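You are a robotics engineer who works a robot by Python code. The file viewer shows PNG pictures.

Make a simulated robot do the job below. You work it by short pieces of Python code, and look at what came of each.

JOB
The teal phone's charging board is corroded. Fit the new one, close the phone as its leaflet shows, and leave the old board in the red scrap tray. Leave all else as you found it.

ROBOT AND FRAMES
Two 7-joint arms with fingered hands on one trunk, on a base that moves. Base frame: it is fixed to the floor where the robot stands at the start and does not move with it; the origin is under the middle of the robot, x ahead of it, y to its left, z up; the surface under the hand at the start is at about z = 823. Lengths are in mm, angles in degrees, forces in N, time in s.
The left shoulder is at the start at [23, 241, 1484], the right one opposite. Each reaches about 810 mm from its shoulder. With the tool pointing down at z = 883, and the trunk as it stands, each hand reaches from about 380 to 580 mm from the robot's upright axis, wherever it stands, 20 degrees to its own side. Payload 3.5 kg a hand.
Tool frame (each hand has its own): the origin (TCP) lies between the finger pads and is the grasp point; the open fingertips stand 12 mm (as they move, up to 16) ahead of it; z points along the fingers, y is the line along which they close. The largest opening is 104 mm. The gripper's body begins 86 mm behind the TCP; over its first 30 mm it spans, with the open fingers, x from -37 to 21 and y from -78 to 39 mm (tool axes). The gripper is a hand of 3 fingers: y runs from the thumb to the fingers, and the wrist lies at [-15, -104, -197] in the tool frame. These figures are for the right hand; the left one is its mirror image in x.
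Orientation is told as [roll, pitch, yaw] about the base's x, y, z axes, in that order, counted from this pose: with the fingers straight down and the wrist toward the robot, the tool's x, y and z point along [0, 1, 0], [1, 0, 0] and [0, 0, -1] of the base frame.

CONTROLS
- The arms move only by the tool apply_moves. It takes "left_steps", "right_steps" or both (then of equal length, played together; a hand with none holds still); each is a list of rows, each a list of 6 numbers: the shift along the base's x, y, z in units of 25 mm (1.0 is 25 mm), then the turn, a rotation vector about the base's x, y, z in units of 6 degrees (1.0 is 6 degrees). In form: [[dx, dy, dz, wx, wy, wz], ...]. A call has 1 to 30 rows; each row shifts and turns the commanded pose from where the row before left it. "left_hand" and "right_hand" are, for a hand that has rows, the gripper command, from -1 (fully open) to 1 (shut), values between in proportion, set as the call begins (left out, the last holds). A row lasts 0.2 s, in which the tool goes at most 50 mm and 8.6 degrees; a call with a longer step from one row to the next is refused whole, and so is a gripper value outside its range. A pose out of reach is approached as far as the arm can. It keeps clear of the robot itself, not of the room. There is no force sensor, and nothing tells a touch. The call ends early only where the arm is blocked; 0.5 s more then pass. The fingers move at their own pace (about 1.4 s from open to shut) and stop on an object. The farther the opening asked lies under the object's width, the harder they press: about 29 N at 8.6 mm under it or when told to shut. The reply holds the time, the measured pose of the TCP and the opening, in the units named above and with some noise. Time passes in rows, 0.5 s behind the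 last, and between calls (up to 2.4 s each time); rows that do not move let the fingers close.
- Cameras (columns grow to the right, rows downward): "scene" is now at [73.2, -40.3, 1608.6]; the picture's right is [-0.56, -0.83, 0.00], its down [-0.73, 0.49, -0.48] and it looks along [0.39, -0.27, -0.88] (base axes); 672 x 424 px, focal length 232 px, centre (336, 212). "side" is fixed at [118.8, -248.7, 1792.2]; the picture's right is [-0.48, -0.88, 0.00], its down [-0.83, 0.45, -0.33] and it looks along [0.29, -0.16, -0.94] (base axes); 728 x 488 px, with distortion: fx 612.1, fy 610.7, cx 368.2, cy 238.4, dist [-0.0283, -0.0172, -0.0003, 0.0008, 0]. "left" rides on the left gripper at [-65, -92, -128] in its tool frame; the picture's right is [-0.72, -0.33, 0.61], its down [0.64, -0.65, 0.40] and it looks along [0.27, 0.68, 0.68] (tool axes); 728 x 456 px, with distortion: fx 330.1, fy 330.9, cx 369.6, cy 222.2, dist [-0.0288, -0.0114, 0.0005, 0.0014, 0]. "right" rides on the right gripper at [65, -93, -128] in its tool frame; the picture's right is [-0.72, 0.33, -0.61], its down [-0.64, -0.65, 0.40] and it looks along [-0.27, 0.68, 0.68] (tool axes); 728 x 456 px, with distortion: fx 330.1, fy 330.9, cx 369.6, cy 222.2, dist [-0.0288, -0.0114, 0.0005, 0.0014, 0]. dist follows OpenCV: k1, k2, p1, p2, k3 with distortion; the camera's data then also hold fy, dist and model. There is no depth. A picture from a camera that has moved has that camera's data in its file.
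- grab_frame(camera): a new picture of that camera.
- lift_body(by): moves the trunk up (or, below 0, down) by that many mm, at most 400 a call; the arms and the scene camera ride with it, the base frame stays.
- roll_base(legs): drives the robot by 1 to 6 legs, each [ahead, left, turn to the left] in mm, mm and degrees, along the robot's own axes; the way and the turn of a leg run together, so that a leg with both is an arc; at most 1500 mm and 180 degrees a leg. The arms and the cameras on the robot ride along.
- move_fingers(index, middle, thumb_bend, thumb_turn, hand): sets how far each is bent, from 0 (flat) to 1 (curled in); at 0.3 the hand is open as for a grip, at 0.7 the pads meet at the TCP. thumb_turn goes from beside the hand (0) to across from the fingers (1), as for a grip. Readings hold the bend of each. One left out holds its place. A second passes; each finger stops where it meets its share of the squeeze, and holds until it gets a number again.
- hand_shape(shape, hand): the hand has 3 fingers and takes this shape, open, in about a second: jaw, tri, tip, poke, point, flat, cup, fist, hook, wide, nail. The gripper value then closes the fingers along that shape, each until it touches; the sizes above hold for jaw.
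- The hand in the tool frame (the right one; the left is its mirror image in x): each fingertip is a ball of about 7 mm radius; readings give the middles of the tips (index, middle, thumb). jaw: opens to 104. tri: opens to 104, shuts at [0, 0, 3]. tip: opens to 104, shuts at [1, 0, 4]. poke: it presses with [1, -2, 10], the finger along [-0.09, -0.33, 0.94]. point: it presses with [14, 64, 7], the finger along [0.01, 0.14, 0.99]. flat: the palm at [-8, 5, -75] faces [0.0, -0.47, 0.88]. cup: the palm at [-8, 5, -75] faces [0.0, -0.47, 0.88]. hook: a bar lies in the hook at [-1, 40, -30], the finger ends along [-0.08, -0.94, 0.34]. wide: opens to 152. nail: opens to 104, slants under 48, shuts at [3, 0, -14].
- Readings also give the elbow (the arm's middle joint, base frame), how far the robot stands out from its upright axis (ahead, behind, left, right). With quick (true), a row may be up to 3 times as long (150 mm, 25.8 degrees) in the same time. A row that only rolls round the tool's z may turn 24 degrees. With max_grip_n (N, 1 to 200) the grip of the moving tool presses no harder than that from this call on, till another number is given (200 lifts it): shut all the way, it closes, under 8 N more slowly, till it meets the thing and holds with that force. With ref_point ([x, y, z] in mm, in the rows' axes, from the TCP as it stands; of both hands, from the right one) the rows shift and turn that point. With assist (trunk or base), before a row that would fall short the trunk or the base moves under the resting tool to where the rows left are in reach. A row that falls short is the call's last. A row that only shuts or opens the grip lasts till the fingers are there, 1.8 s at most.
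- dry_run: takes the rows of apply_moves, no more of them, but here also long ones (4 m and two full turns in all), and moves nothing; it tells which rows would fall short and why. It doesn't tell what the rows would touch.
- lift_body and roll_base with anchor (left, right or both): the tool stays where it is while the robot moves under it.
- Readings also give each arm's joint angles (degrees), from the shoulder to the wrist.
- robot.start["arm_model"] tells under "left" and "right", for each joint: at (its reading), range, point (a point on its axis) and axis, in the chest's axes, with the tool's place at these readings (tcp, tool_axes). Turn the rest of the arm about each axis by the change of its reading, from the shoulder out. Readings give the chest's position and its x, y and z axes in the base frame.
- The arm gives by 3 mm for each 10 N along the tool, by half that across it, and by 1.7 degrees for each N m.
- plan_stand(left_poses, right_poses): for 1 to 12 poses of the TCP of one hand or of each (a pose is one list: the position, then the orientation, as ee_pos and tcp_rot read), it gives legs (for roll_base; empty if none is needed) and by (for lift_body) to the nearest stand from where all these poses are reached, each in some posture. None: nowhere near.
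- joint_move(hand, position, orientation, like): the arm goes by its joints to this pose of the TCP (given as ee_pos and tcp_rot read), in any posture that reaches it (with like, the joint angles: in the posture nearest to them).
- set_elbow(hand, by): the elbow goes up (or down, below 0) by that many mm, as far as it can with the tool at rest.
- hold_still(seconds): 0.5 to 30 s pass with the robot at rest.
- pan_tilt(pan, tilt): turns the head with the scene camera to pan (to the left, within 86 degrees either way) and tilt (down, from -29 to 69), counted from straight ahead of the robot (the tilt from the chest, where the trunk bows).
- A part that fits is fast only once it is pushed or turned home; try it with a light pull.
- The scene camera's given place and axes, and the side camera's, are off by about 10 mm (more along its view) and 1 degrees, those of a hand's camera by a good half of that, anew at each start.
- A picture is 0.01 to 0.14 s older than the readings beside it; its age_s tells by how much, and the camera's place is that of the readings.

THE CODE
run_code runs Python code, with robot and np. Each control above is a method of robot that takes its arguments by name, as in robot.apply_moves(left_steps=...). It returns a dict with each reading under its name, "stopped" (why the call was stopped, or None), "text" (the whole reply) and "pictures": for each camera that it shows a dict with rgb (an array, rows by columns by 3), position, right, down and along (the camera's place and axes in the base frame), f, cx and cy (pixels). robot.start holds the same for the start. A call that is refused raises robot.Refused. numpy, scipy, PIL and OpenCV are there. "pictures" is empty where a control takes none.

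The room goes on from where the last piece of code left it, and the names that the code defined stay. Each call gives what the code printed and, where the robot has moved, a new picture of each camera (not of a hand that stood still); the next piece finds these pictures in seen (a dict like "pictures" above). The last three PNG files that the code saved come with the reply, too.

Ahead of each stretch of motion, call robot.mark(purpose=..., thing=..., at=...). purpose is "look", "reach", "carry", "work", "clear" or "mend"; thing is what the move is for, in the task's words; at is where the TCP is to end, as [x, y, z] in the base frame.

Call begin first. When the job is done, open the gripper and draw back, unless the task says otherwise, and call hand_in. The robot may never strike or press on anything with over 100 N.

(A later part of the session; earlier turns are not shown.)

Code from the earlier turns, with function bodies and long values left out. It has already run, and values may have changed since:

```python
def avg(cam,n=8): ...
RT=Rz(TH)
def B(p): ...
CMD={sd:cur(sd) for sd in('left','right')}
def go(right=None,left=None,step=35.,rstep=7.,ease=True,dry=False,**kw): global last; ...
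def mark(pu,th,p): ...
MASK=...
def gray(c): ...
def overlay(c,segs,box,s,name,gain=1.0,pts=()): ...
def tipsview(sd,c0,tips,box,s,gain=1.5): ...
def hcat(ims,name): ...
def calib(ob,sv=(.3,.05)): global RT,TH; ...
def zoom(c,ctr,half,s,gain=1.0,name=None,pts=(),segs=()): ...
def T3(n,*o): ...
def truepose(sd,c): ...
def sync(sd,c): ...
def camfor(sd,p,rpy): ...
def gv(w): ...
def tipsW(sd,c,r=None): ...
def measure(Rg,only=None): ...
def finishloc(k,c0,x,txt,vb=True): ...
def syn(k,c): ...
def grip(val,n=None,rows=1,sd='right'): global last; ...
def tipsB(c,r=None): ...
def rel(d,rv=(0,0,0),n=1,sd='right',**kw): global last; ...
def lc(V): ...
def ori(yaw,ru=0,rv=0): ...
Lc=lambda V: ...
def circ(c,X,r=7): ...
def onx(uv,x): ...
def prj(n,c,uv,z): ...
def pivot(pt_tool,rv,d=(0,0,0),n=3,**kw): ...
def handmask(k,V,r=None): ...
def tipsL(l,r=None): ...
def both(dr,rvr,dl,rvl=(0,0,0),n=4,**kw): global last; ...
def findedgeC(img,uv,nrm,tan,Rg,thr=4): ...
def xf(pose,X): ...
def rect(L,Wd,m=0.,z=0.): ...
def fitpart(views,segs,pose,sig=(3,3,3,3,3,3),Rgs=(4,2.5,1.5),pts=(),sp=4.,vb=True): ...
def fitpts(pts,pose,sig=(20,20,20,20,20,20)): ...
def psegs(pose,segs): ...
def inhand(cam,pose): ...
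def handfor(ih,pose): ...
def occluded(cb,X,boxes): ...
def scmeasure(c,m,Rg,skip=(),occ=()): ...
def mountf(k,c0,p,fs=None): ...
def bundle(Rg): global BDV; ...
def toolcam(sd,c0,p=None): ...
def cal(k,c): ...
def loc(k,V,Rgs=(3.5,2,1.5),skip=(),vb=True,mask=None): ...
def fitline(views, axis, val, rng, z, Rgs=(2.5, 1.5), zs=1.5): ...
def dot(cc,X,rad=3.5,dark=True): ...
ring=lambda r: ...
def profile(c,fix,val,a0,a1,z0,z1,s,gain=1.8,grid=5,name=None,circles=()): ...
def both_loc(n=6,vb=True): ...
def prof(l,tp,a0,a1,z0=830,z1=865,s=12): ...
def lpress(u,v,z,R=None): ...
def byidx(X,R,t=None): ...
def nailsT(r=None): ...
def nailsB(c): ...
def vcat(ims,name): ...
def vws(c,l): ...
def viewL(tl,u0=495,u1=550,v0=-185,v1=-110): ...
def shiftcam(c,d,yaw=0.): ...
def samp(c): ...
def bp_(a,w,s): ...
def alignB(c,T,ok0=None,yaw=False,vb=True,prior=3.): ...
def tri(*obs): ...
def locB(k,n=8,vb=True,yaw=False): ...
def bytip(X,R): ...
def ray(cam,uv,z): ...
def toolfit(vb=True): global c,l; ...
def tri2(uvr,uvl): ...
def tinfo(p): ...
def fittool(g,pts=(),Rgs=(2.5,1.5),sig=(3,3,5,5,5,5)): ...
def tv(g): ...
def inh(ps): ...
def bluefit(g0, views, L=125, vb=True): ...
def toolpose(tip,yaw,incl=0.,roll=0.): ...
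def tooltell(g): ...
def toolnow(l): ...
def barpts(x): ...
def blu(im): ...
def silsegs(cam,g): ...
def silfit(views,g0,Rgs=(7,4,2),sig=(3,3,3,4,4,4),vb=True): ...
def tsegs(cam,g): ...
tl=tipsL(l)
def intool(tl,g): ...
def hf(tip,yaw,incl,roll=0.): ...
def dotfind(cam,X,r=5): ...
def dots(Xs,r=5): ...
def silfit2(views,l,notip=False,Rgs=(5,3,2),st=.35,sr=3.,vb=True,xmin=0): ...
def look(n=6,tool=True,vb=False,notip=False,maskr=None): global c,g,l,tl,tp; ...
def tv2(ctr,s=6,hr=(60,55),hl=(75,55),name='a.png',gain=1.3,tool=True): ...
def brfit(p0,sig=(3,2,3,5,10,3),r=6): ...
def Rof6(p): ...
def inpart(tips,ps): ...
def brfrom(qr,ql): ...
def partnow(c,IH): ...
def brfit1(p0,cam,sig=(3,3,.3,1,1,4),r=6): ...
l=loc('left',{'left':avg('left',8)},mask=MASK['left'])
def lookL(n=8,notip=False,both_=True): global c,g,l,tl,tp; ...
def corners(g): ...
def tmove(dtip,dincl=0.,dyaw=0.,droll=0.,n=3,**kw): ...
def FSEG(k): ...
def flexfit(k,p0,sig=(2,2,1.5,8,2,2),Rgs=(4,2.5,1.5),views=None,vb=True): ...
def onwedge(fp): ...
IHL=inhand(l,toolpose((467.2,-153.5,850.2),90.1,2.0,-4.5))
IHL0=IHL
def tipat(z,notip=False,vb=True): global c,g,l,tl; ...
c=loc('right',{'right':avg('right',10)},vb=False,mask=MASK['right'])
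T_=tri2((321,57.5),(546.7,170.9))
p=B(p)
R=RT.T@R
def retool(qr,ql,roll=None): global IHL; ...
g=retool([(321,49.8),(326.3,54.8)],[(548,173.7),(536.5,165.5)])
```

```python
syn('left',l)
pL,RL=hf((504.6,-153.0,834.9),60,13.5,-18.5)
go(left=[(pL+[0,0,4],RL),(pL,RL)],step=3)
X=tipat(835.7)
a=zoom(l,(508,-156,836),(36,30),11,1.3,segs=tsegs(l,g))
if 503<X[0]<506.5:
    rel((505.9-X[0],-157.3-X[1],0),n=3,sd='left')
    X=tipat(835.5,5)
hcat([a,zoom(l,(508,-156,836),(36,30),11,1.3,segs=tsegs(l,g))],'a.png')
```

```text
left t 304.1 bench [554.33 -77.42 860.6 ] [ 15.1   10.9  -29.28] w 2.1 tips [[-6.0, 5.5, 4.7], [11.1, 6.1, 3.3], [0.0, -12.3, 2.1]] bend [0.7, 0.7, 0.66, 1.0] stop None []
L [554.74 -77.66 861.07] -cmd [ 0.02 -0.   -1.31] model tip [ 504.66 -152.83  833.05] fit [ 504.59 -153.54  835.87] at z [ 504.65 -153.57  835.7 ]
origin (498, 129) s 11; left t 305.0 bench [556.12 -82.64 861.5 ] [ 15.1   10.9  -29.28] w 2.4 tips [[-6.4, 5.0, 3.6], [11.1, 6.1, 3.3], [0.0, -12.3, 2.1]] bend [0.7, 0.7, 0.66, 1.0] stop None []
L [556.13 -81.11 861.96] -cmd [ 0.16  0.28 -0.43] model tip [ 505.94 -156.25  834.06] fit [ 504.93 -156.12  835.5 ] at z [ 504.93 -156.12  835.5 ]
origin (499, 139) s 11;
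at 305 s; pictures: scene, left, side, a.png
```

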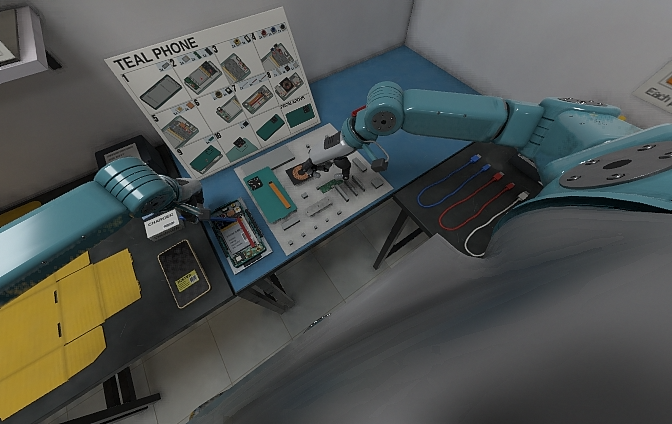

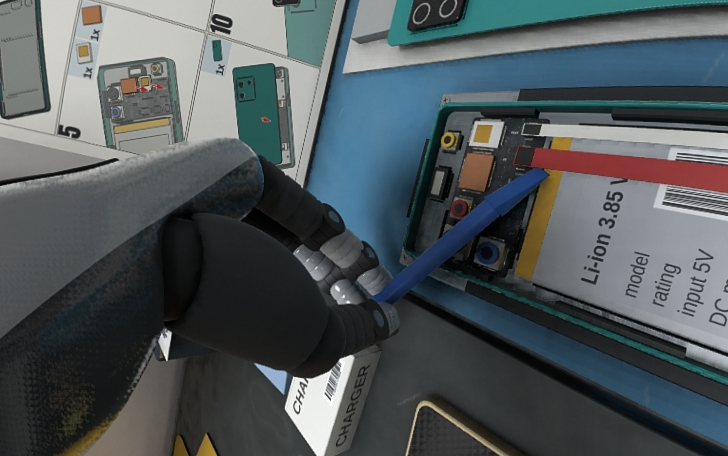

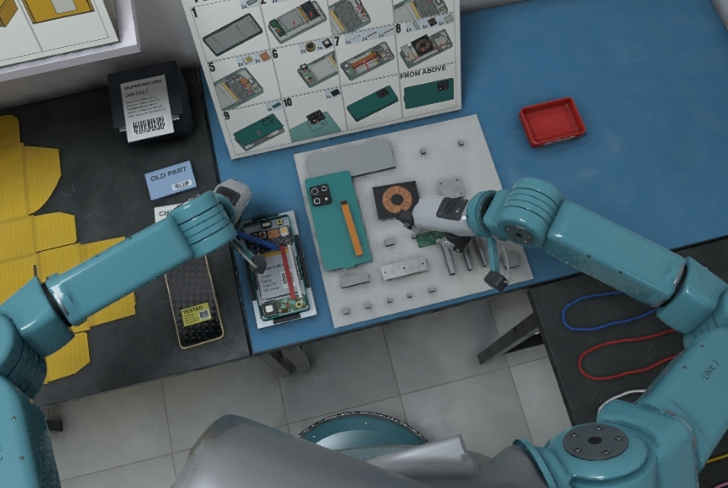

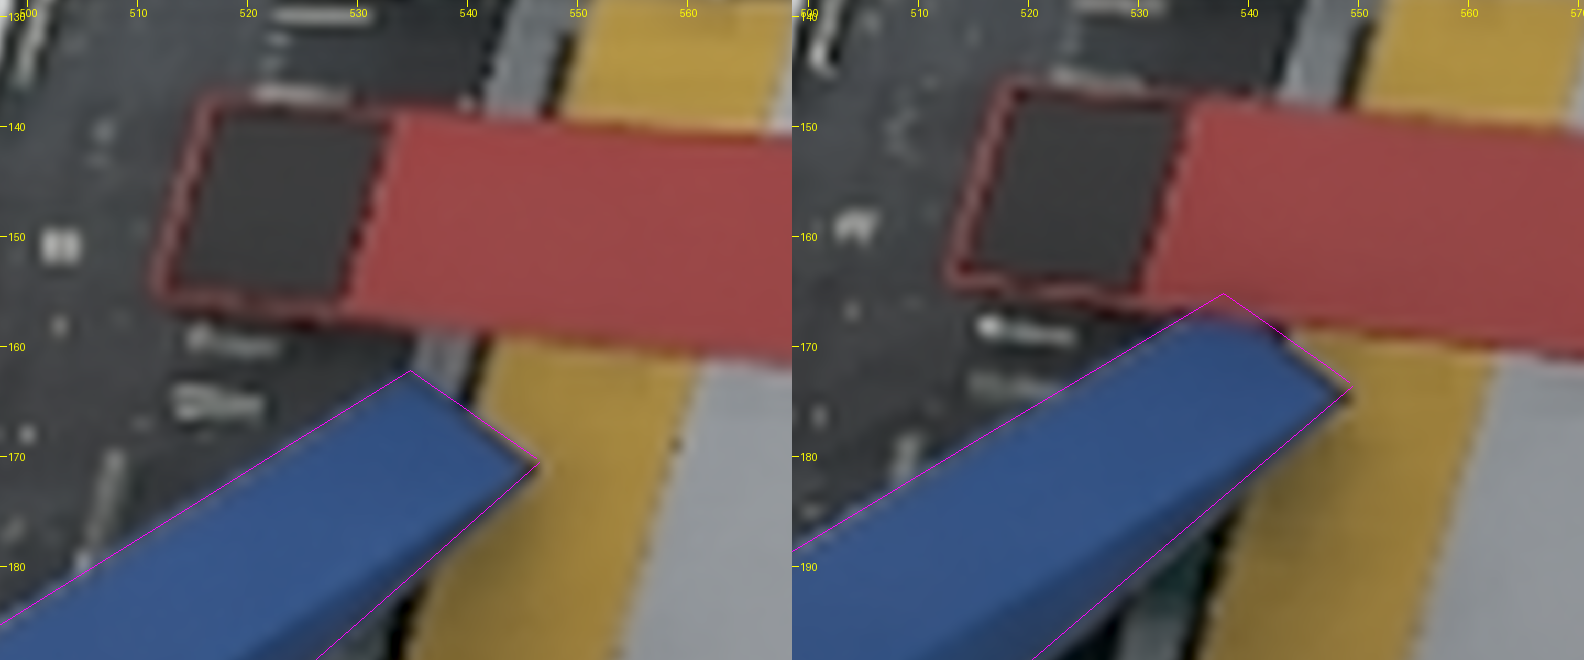

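```python
rel((1.6,-1.3,0),n=2,sd='left')
X=tipat(835.5,5); a=zoom(l,(508,-156,836),(36,30),11,1.3,segs=tsegs(l,g)); a.save('a.png')
```

```text
left t 305.7 bench [557.77 -82.61 861.8 ] [ 15.1   10.9  -29.28] w 2.4 tips [[-6.4, 5.0, 3.6], [11.1, 6.1, 3.3], [0.0, -12.3, 2.1]] bend [0.7, 0.7, 0.66, 1.0] stop None []
L [557.67 -82.96 861.87] -cmd [ 0.11 -0.26 -0.51] model tip [ 507.54 -158.11  833.92] fit [ 504.88 -156.81  834.99] at z [ 504.7  -156.73  835.5 ]
origin (502, 143) s 11;
at 306 s; pictures: scene, side, a.png
```

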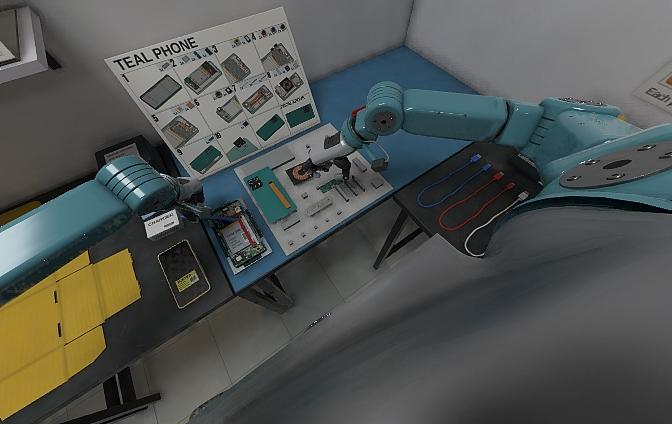

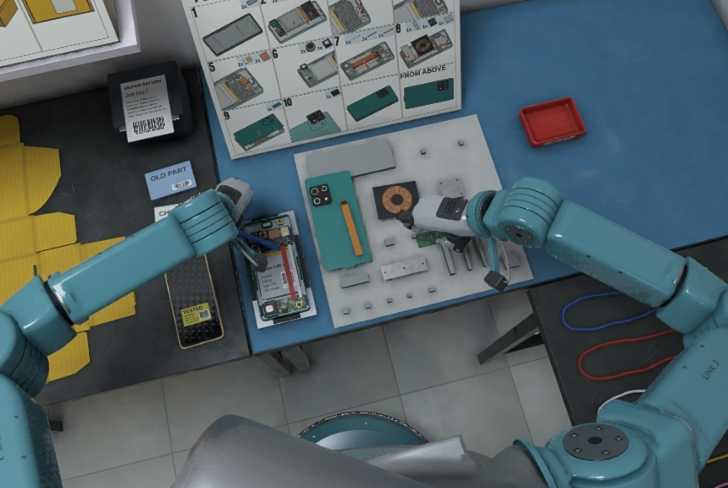

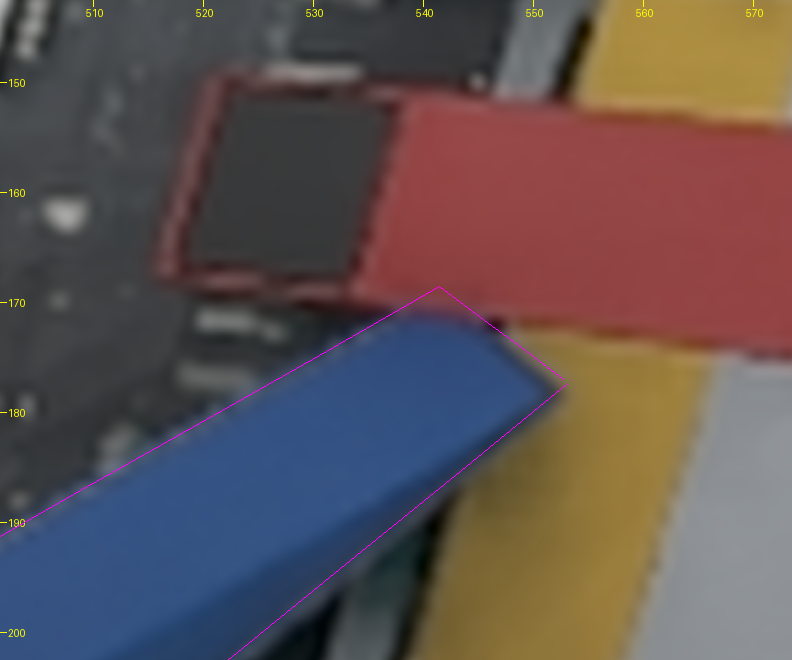

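```python
tmove((-1.3,-2.3,.2),0,0,15,n=4)
X=tipat(835.8,7); c=loc('right',{'right':avg('right',6)},vb=False,mask=MASK['right'])
hcat([zoom(l,(508,-158,836),(40,32),11,1.3,segs=tsegs(l,g)),zoom(c,(468,-160,836),(70,40),6,1.3)],'a.png')
```

```text
left t 307.0 bench [556.22 -84.16 861.9 ] [ 14.9   -3.5  -32.68] w 2.2 tips [[-6.4, 5.0, 3.6], [11.1, 6.1, 3.3], [0.0, -12.3, 2.1]] bend [0.7, 0.7, 0.66, 1.0] stop None []
L [555.68 -83.9  862.85] -cmd [ 1.    0.52 -0.98] model tip [ 507.21 -159.97  834.45] fit [ 504.52 -158.89  836.03] at z [ 504.66 -158.97  835.8 ]
origin (497, 141) s 11; origin (218, 8) s 6;
at 307 s; pictures: scene, left, side, a.png
```

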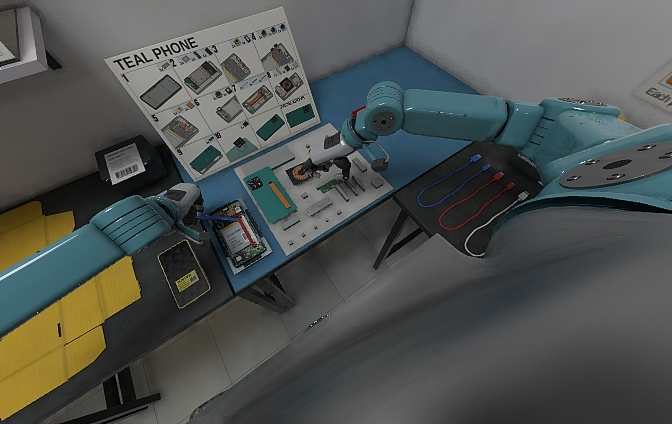

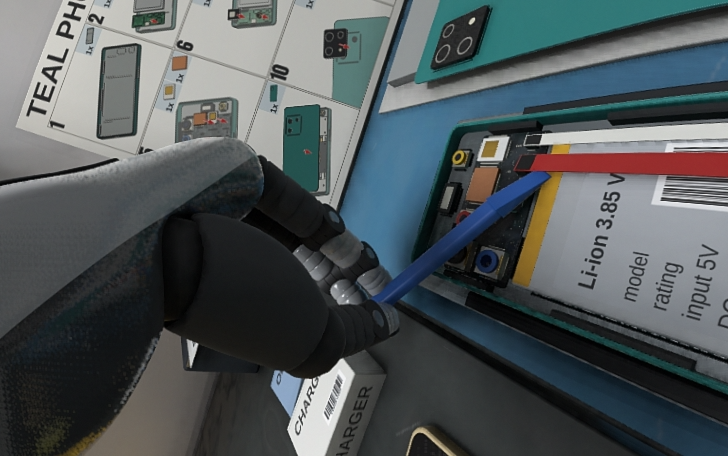

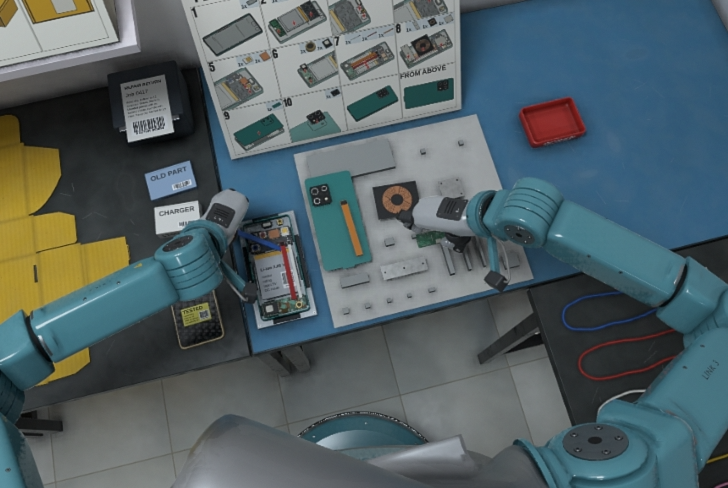

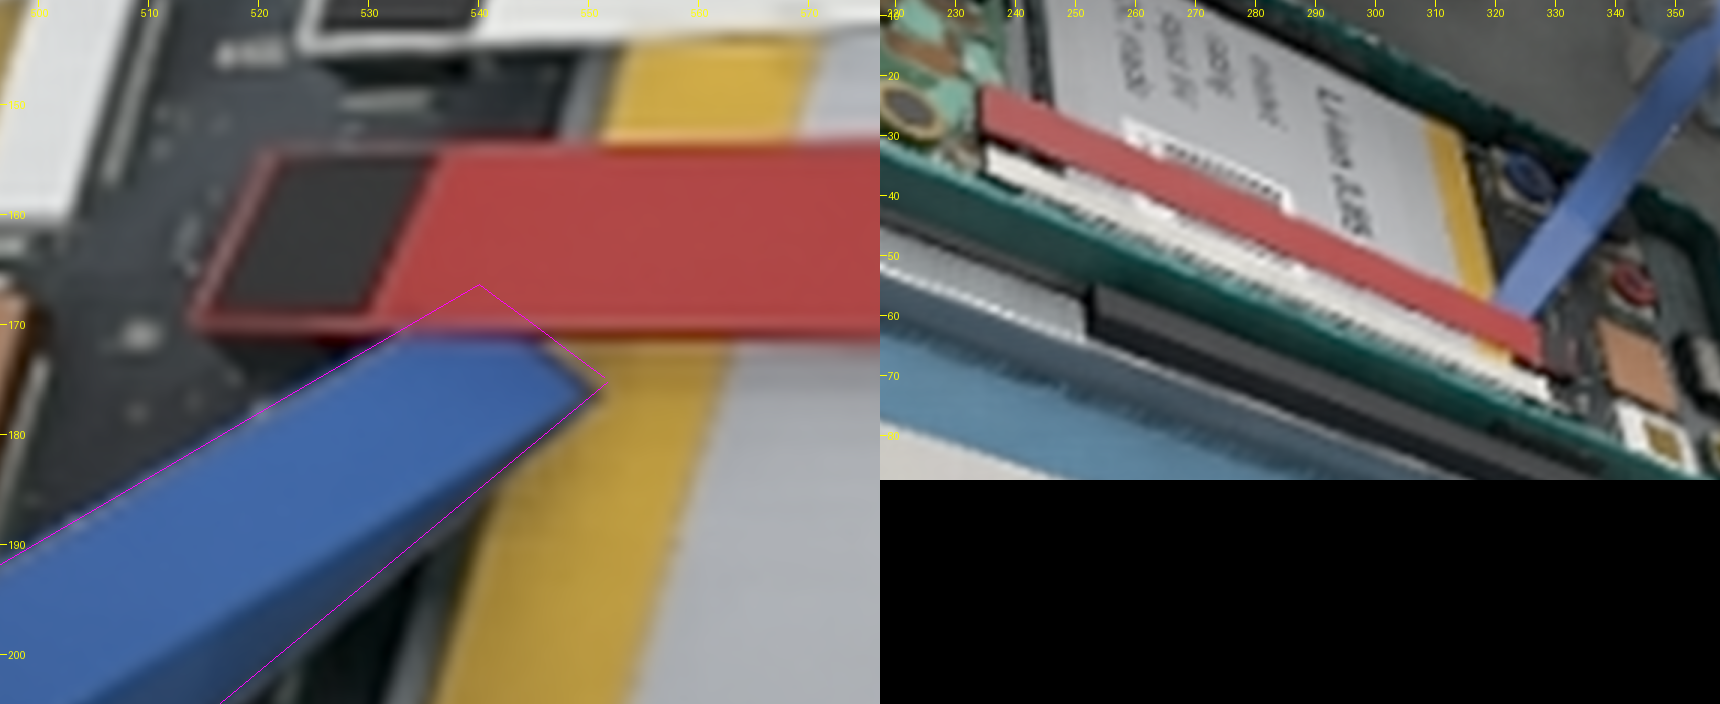

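```python
IHL1=IHL; IHL=IHL0; syn('left',l); tooltell(toolnow(l))
w=[hf((497,-161,834.8),70,11,-4.6),hf((482,-162,834.8),84,8.3,-4.6),hf((468.2,-162.8,834.8),90,6.8,-4.6)]
go(left=w,step=12,rstep=4.5)
X=tipat(835.8,10); c=loc('right',{'right':avg('right',6)},vb=False,mask=MASK['right'])
fp=flexfit('r',(467.6,-162.5,837.5,20,0,0))
hcat([zoom(l,(468,-160,836),(150,110),3,1.3,segs=psegs(fp,FSEG('r'))+tsegs(l,g)),zoom(c,(468,-160,836),(70,40),6,1.3,segs=psegs(fp,FSEG('r')))],'a.png')
```

```text
tool tip [ 505.38 -158.85  834.97] yaw 58.8 incl 13.0 roll -3.7
left t 309.6 bench [472.48 -71.04 855.6 ] [ 8.9  -3.2  -1.28] w 2.5 tips [[-6.4, 5.0, 3.6], [10.3, 5.7, 4.1], [-1.0, -12.5, 3.1]] bend [0.7, 0.7, 0.66, 1.0] stop None []
L [471.09 -69.96 854.99] -cmd [-1.37  0.19  2.27] model tip [ 466.69 -162.52  836.62] fit [ 466.65 -162.85  838.66] at z [ 468.72 -163.11  835.8 ]
pose [ 467.37 -162.16  837.4    20.55    0.11   -0.1 ] n [70, 73] med 0.13 sd [0.06 0.02 0.05 0.49 0.1  0.04]
origin (389, 66) s 3; origin (218, 8) s 6;
at 310 s; pictures: scene, left, side, a.png
```

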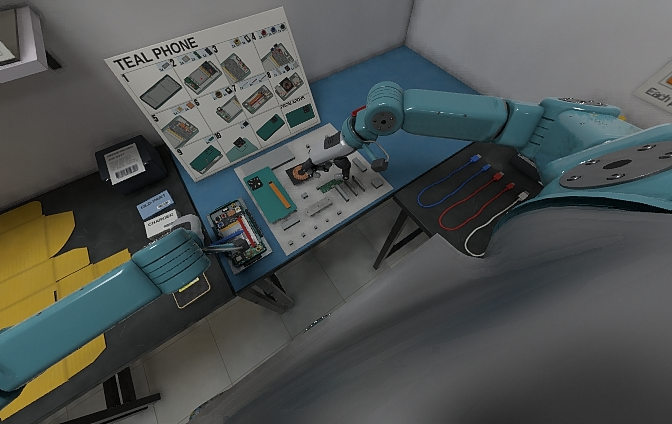

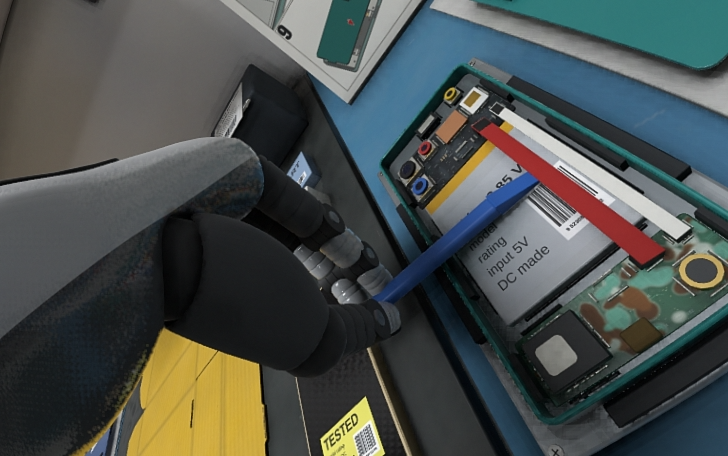

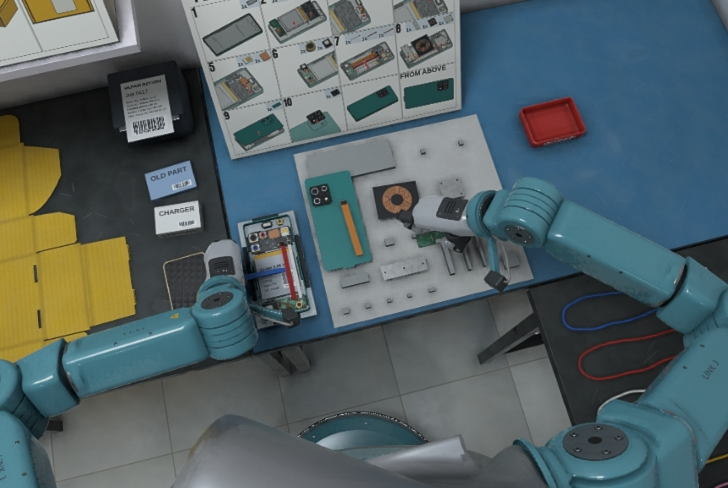

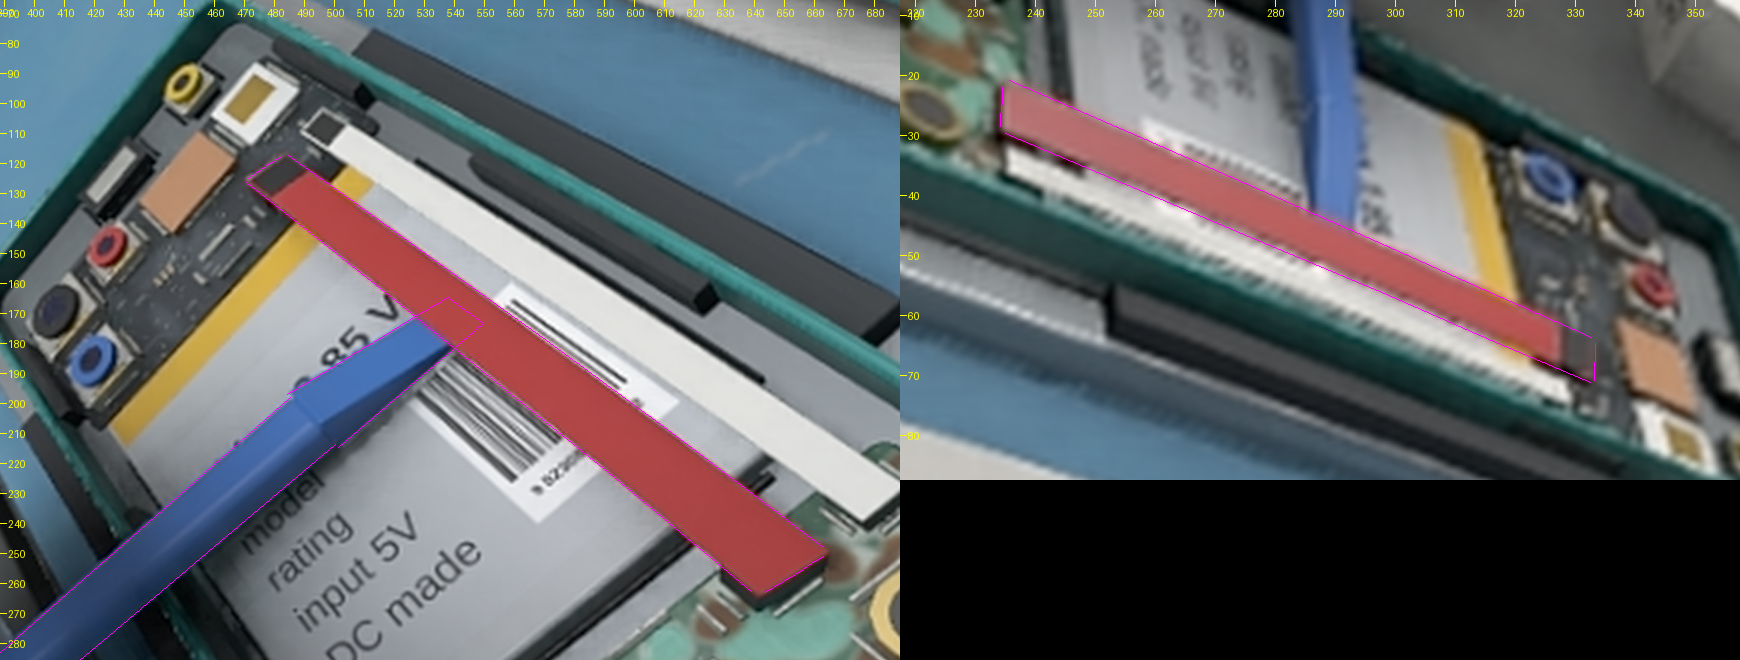

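```python
syn('left',l); t0=toolnow(l)[:3]; tooltell(toolnow(l))
w=[hf(t0+d,89.8,i,-4.6) for d,i in(((-.5,-2.5,-.5),5.9),((-.7,-4.8,.2),4.7),((-.7,-7,1.8),3),((-.7,-8,4.5),.6),((-.7,-8.2,10),-3))]
mark('carry','red flex cable',(516,-170,856))
go(left=w,step=2.5,rstep=1.6,ease=False)
X=tipat(847,13); c=loc('right',{'right':avg('right',6)},vb=False,mask=MASK['right']); g=toolnow(l)
fp=flexfit('r',np.r_[xf(g,[(-4,1.5,1.5)])[0],12,0,0],Rgs=(6,4,2,1.5)); onwedge(fp)
hcat([zoom(l,(468,-166,845),(150,110),3,1.3,segs=psegs(fp,FSEG('r'))),zoom(c,(468,-166,845),(70,40),6,1.3,segs=psegs(fp,FSEG('r')))],'a.png')
```

```text
tool tip [ 466.69 -162.52  836.62] yaw 89.9 incl 7.1 roll -4.2
left t 311.6 bench [472.   -77.06 846.5 ] [-1.1  -2.7  -0.58] w 2.5 tips [[-6.4, 5.0, 3.6], [10.3, 5.7, 4.1], [-1.0, -12.5, 3.1]] bend [0.7, 0.7, 0.66, 1.0] stop None []
L [470.1  -76.94 847.23] -cmd [-0.48 -0.55 -1.28] model tip [ 465.68 -171.28  845.25] fit [ 465.53 -171.27  846.24] at z [ 464.99 -171.07  847.  ]
pose [ 466.62 -167.37  845.29   12.97    1.92    1.49] n [69, 70] med 0.16 sd [0.07 0.02 0.05 0.47 0.08 0.04]
flex in tool [[-3.9, 0.92, 0.32], [-5.52, 50.81, 3.08], [-2.27, -48.98, -2.45]]
origin (381, 68) s 3; origin (224, 5) s 6;
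at 312 s; pictures: scene, left, side, a.png
```

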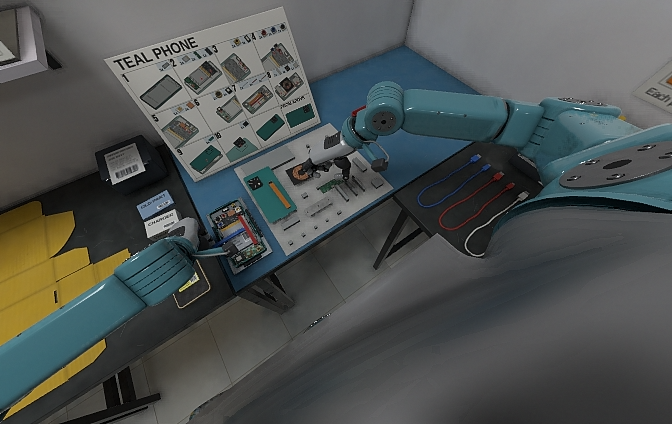

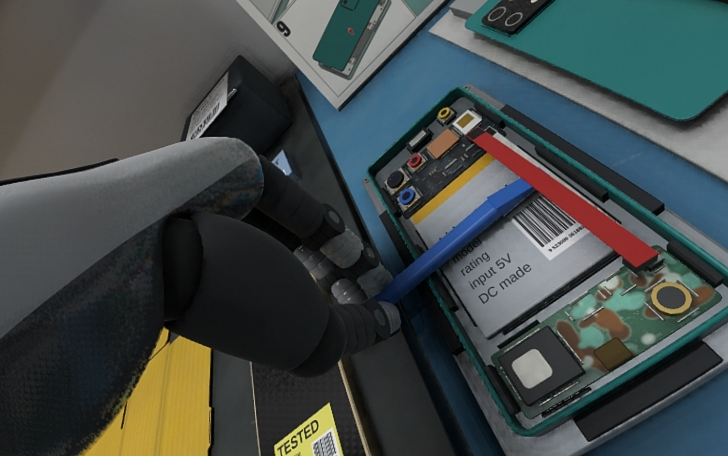

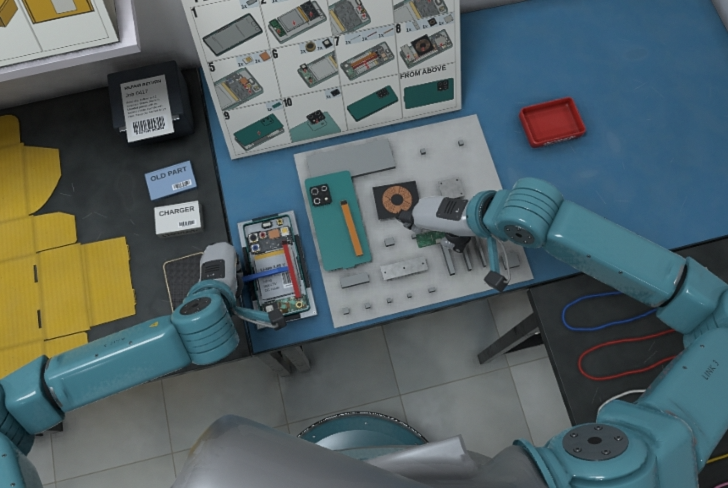

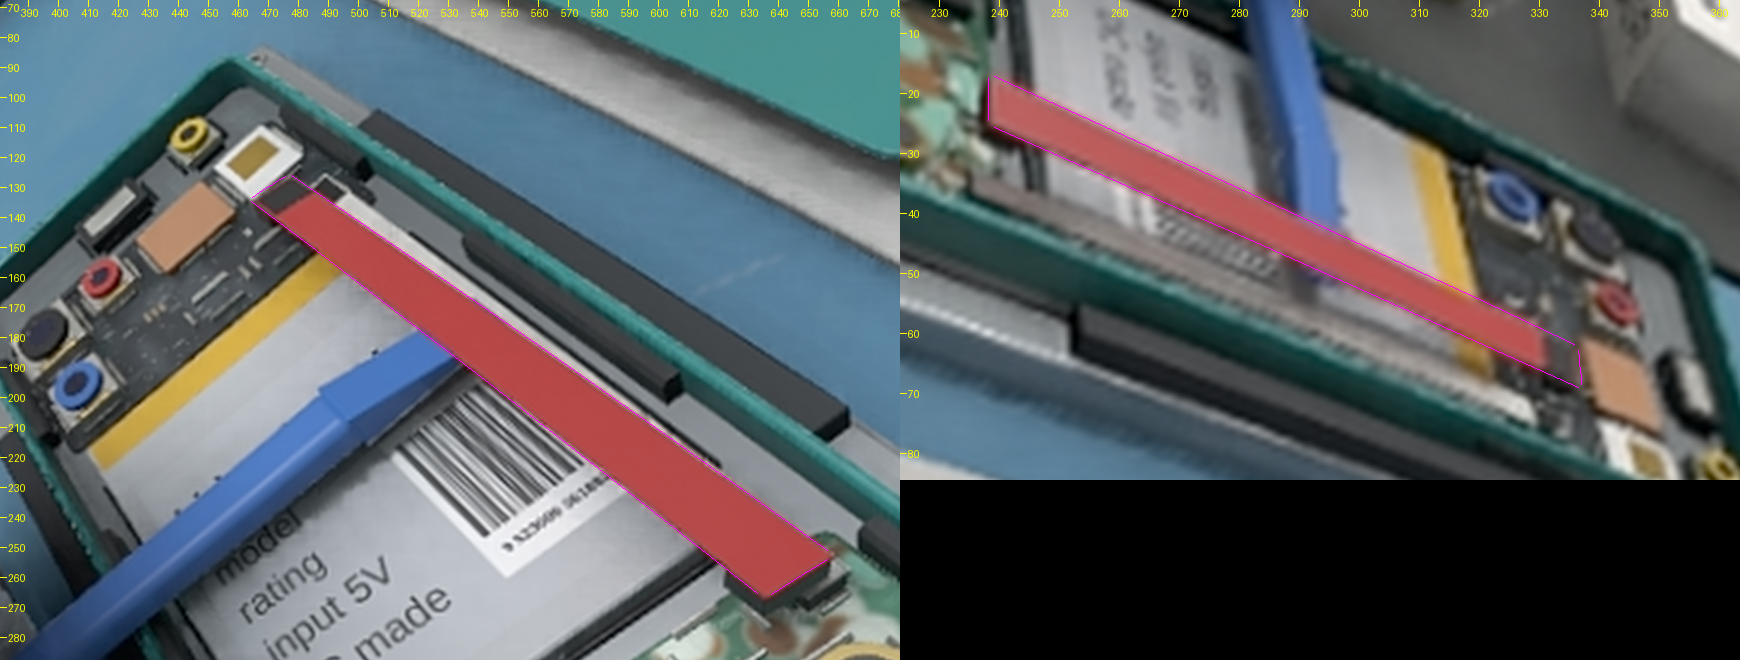

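```python
def tool_from_flex(fp):
    # correct tip height from the flex that lies on the wedge
    global IHL
    g0=toolnow(l); s=-((fp[:3]-g0[:3])@Rof6(g0))[0]; a=-Rof6(g0)[:,0]; inc=np.degrees(np.arcsin(a[2]))
    zt=fp[2]-.35-.6-s*np.tan(np.radians(inc+15)); dz=zt-g0[2]; print('s',s,'dz',dz)
    gn=toolpose(g0[:3]+[0,0,dz],np.degrees(np.arctan2(a[1],a[0])),inc-np.degrees(dz/95),np.degrees(np.arcsin(Rof6(g0)[2,1]))); IHL=inhand(l,gn); tooltell(gn)
tool_from_flex(fp); syn('left',l); t0=toolnow(l)[:3]
w=[hf(t0+[1,-2,9],90,-2.5,-4),hf((484,-205,858),89.5,-2.5,-3.5),hf((509,-258,853),89,-1,-3),hf((511,-265,843),88.5,3,-3),hf((511,-265,835.3),88.5,6.3,-3)]
go(left=w,step=14,rstep=3)
X=tipat(835,13); c=loc('right',{'right':avg('right',6)},vb=False,mask=MASK['right']); g=toolnow(l)
fp=flexfit('r',(512,-261,838.3,8,0,0),Rgs=(6,4,2,1.5)); onwedge(fp)
hcat([zoom(l,fp[:3],(150,110),3,1.3,segs=psegs(fp,FSEG('r'))),zoom(c,fp[:3],(100,80),4,1.3,segs=psegs(fp,FSEG('r')))],'a.png')
```

```text
s 3.8985002017434676 dz -1.743478270986202
tool tip [ 465.68 -171.28  843.51] yaw 89.9 incl -1.9 roll -4.8
left t 314.5 bench [ 517.51 -171.67  851.2 ] [ 7.1  -4.4  -2.78] w 2.4 tips [[-6.4, 5.0, 3.6], [10.7, 5.8, 4.5], [-1.0, -12.5, 3.1]] bend [0.7, 0.7, 0.66, 1.0] stop None []
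L [ 518.43 -172.63  852.14] -cmd [ 0.93 -0.33 -0.41] model tip [ 511.83 -265.38  835.18] fit [ 511.19 -265.88  838.79] at z [ 514.02 -266.44  835.  ]
pose [ 511.5  -261.89  839.56   19.77   -0.37   -0.63] n [74, 74] med 0.08 sd [0.07 0.02 0.05 0.47 0.1  0.04]
flex in tool [[-3.92, -0.63, 3.96], [-4.71, 49.28, 6.76], [-3.13, -50.55, 1.16]]
origin (386, 66) s 3; origin (250, 65) s 4;
at 315 s; pictures: scene, left, side, a.png
```

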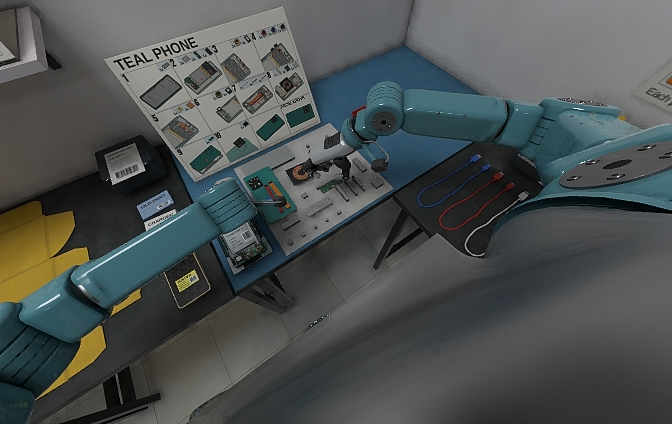

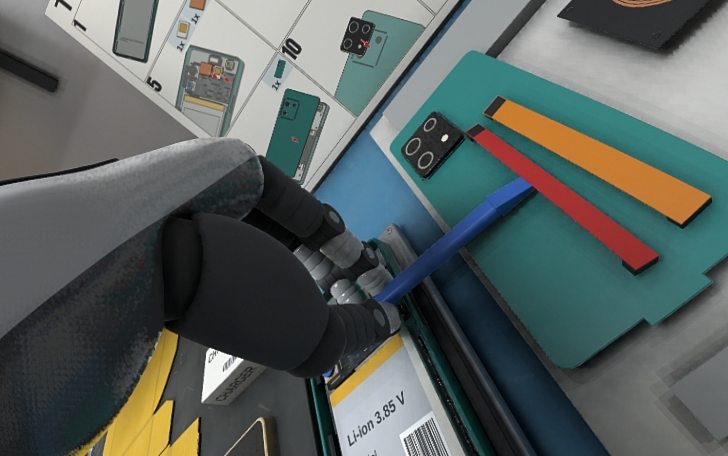

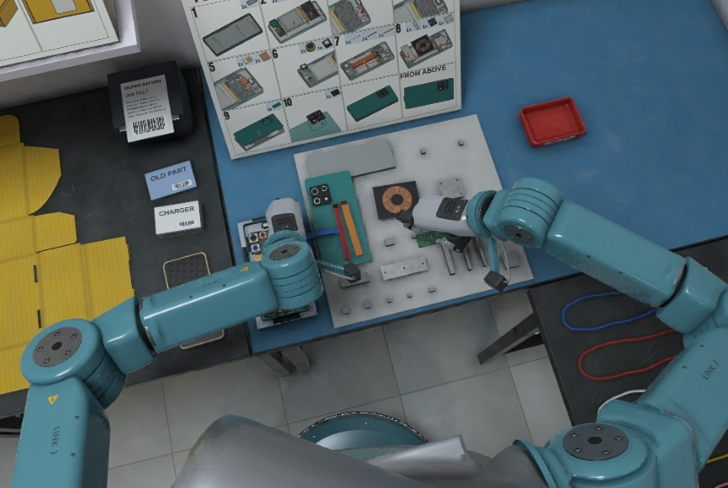

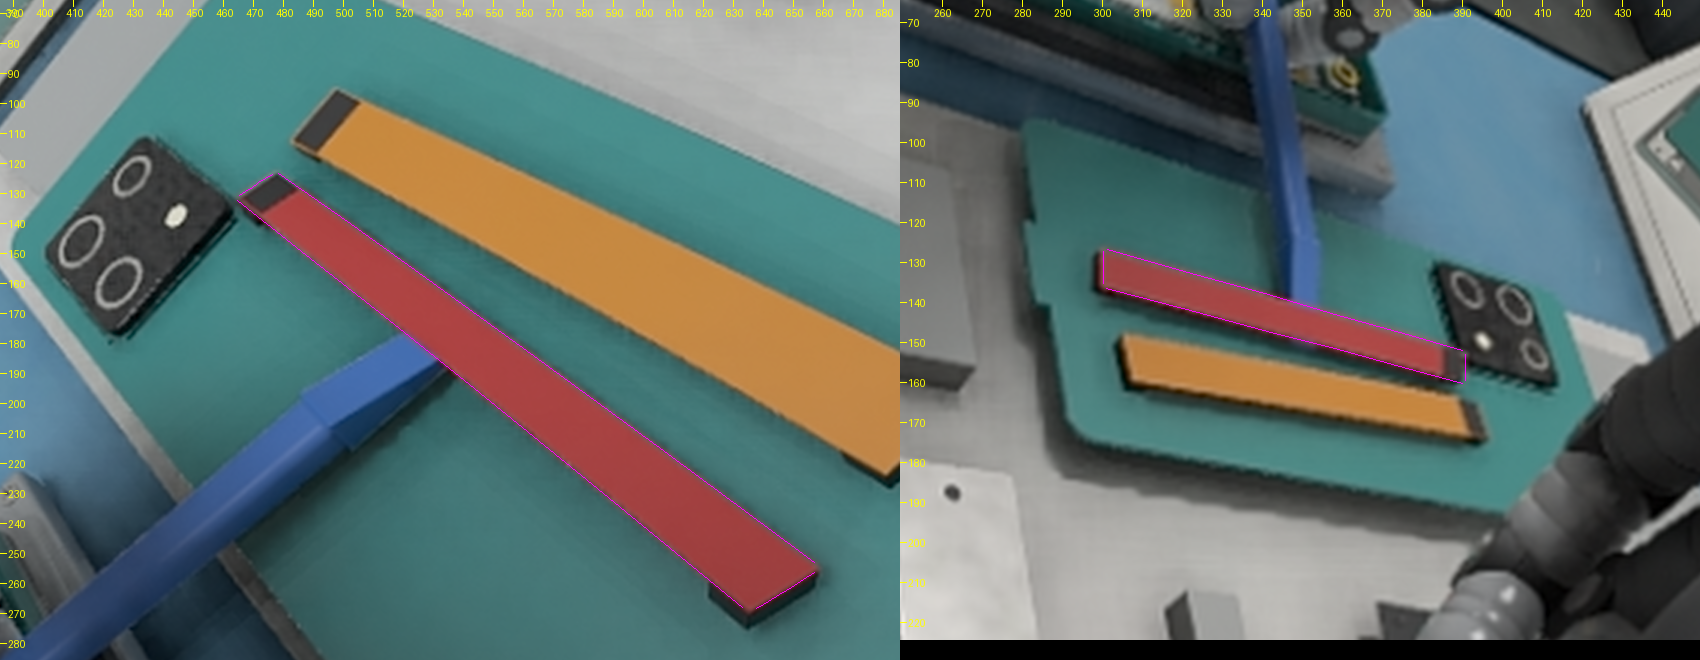

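```python
IHL=IHL0
mark('clear','red flex cable',(518,-150,862))
p,R=CMD['left']; p=B(p); R=RT.T@R
go(left=[(p+[0,0,-2.3],R),(p+[0,18,-2.0],R)],step=4,ease=False)
X=tipat(835,False); c=loc('right',{'right':avg('right',6)},vb=False,mask=MASK['right']); g=toolnow(l)
FR=flexfit('r',(511.5,-259,837.8,0,0,0),Rgs=(6,4,2,1.5))
hcat([zoom(l,FR[:3],(150,110),3,1.3,segs=psegs(FR,FSEG('r'))),zoom(c,FR[:3],(100,80),4,1.3,segs=psegs(FR,FSEG('r')))],'a.png')
hcat([zoom(c,g[:3],(22,22),16,1.3),zoom(l,g[:3],(36,28),12,1.3)],'b.png')
```

```text
left t 316.0 bench [ 518.89 -153.82  850.2 ] [ 7.   -4.4  -2.78] w 2.4 tips [[-6.4, 5.0, 3.6], [10.7, 5.8, 4.5], [-1.0, -12.5, 3.1]] bend [0.7, 0.7, 0.66, 1.0] stop None []
L [ 516.53 -154.25  848.35] -cmd [-0.97  0.05 -2.2 ] model tip [ 509.88 -247.26  833.2 ] fit [ 509.15 -247.62  836.67] at z [ 510.42 -247.87  835.  ]
pose [ 511.15 -257.95  838.31    3.01   -0.57   -1.2 ] n [73, 69] med 0.15 sd [0.15 0.02 0.05 0.6  0.09 0.04]
origin (409, 33) s 3; origin (248, 62) s 4; origin (320, 114) s 16; origin (509, 144) s 12;
at 316 s; pictures: scene, left, side, a.png, b.png
```

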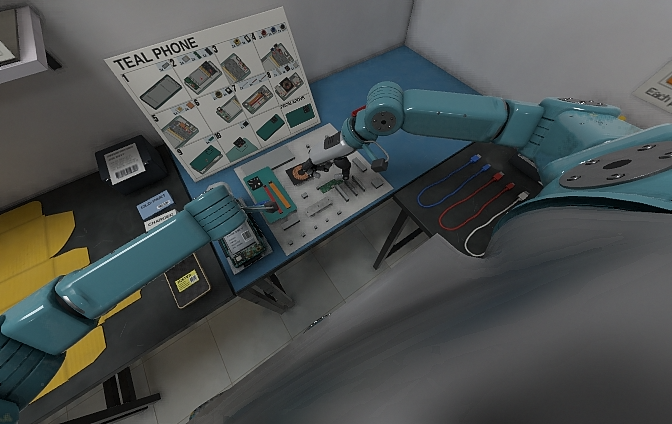

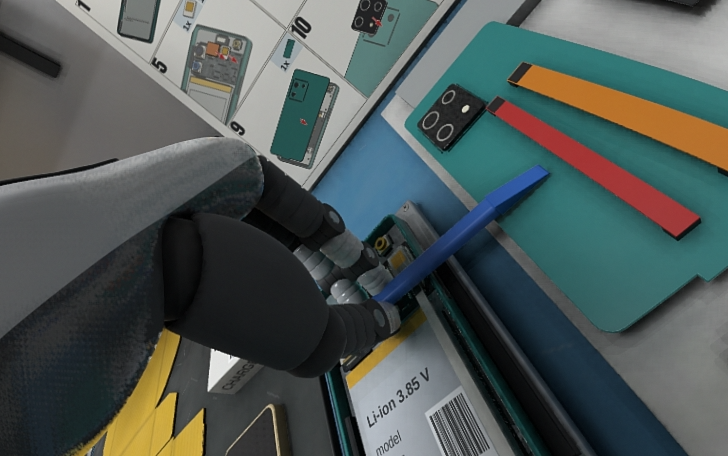

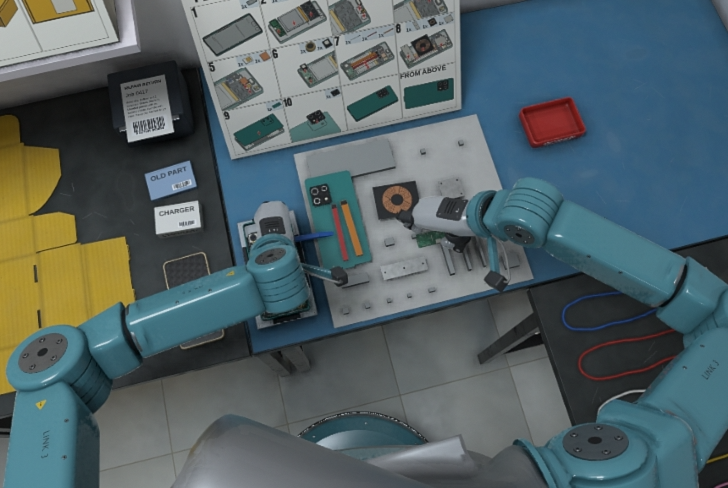

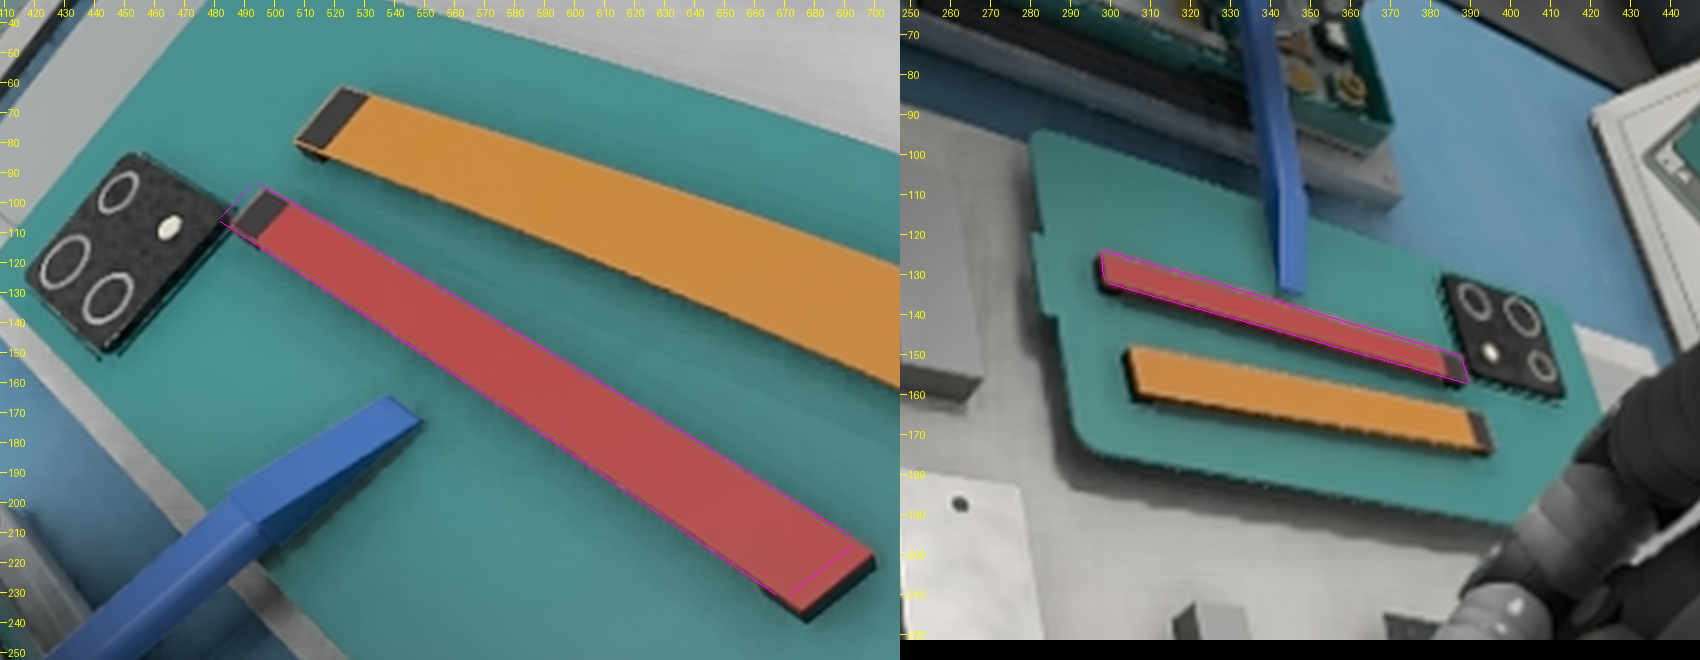

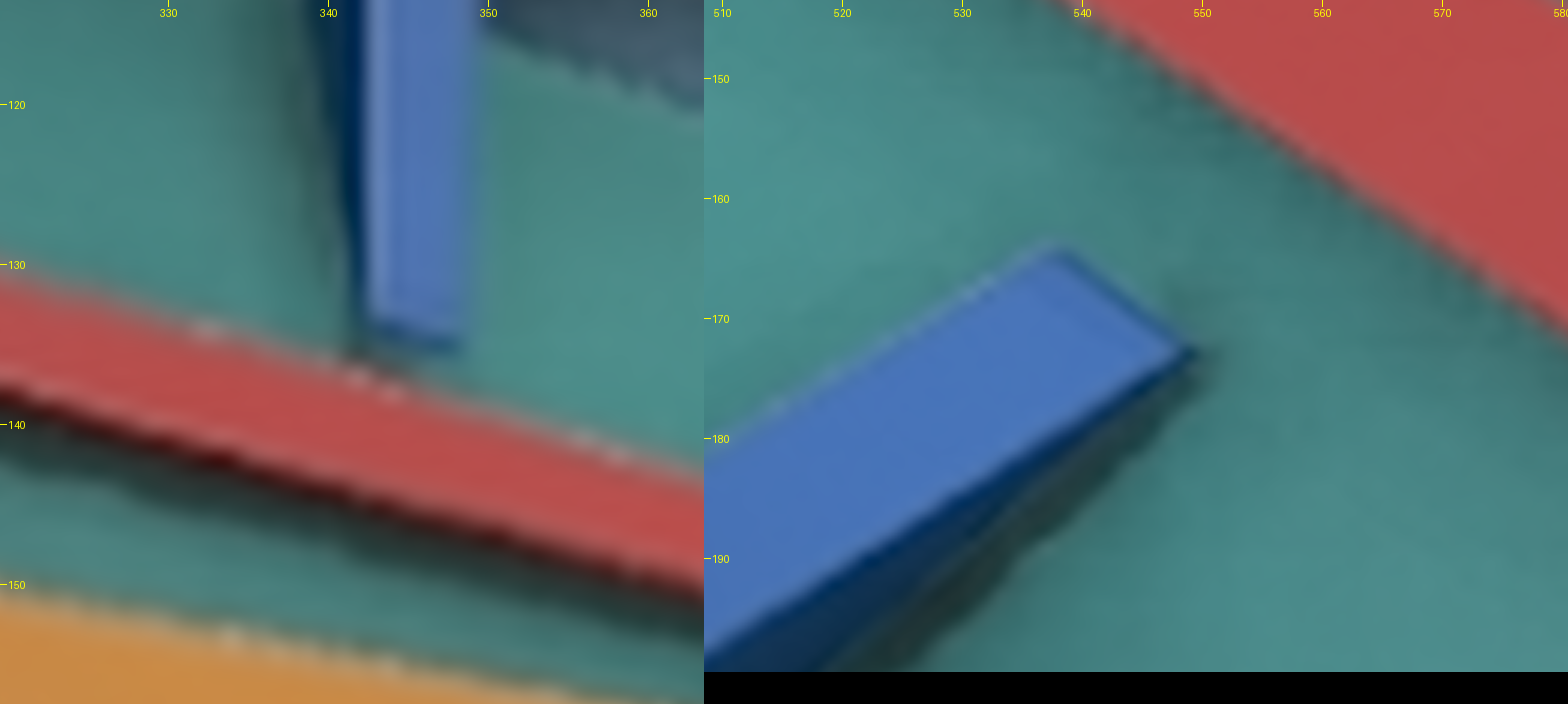

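```python
FR=flexfit('r',(508.5,-258,837.8,0,-.6,-1.2),Rgs=(4,2,1.5))
print(tri2((342.3,134.3),(549.5,173)),tri2((348.5,135.7),(537.8,163.8)))
syn('left',l); t0=toolnow(l)[:3]
pL,RL=hf((503.6,-164.5,835.2),60,12,-18.5)
mark('work','white flex cable',pL)
go(left=[hf(t0+[0,10,13],86,6,-5),hf((504,-190,852),70,9,-13),(pL+[0,-1,9],RL),(pL,RL)],step=18,rstep=6)
X=tipat(835.7)
zoom(l,(508,-169,836),(36,30),13,1.3,'a.png',segs=tsegs(l,g))
```

```text
pose [ 508.1  -257.89  838.28    3.13   -0.55   -1.21] n [70, 72] med 0.15 sd [0.06 0.02 0.05 0.59 0.08 0.04]
(array([ 507.83, -247.8 ,  835.2 ]), [1.03, 1.03]) (array([ 514.49, -248.01,  835.89]), [0.96, 0.96])
left t 318.0 bench [556.08 -86.78 862.8 ] [ 14.    11.   -28.18] w 2.4 tips [[-6.4, 5.0, 3.6], [10.7, 5.8, 4.5], [-1.0, -12.5, 3.1]] bend [0.7, 0.7, 0.66, 1.0] stop None []
L [555.74 -87.28 862.83] -cmd [1.69 1.39 2.58] model tip [ 505.4  -163.17  837.72] fit [ 505.24 -163.6   839.66] at z [ 506.64 -164.3   835.7 ]
origin (508, 128) s 13;
at 318 s; pictures: scene, left, side, a.png
```

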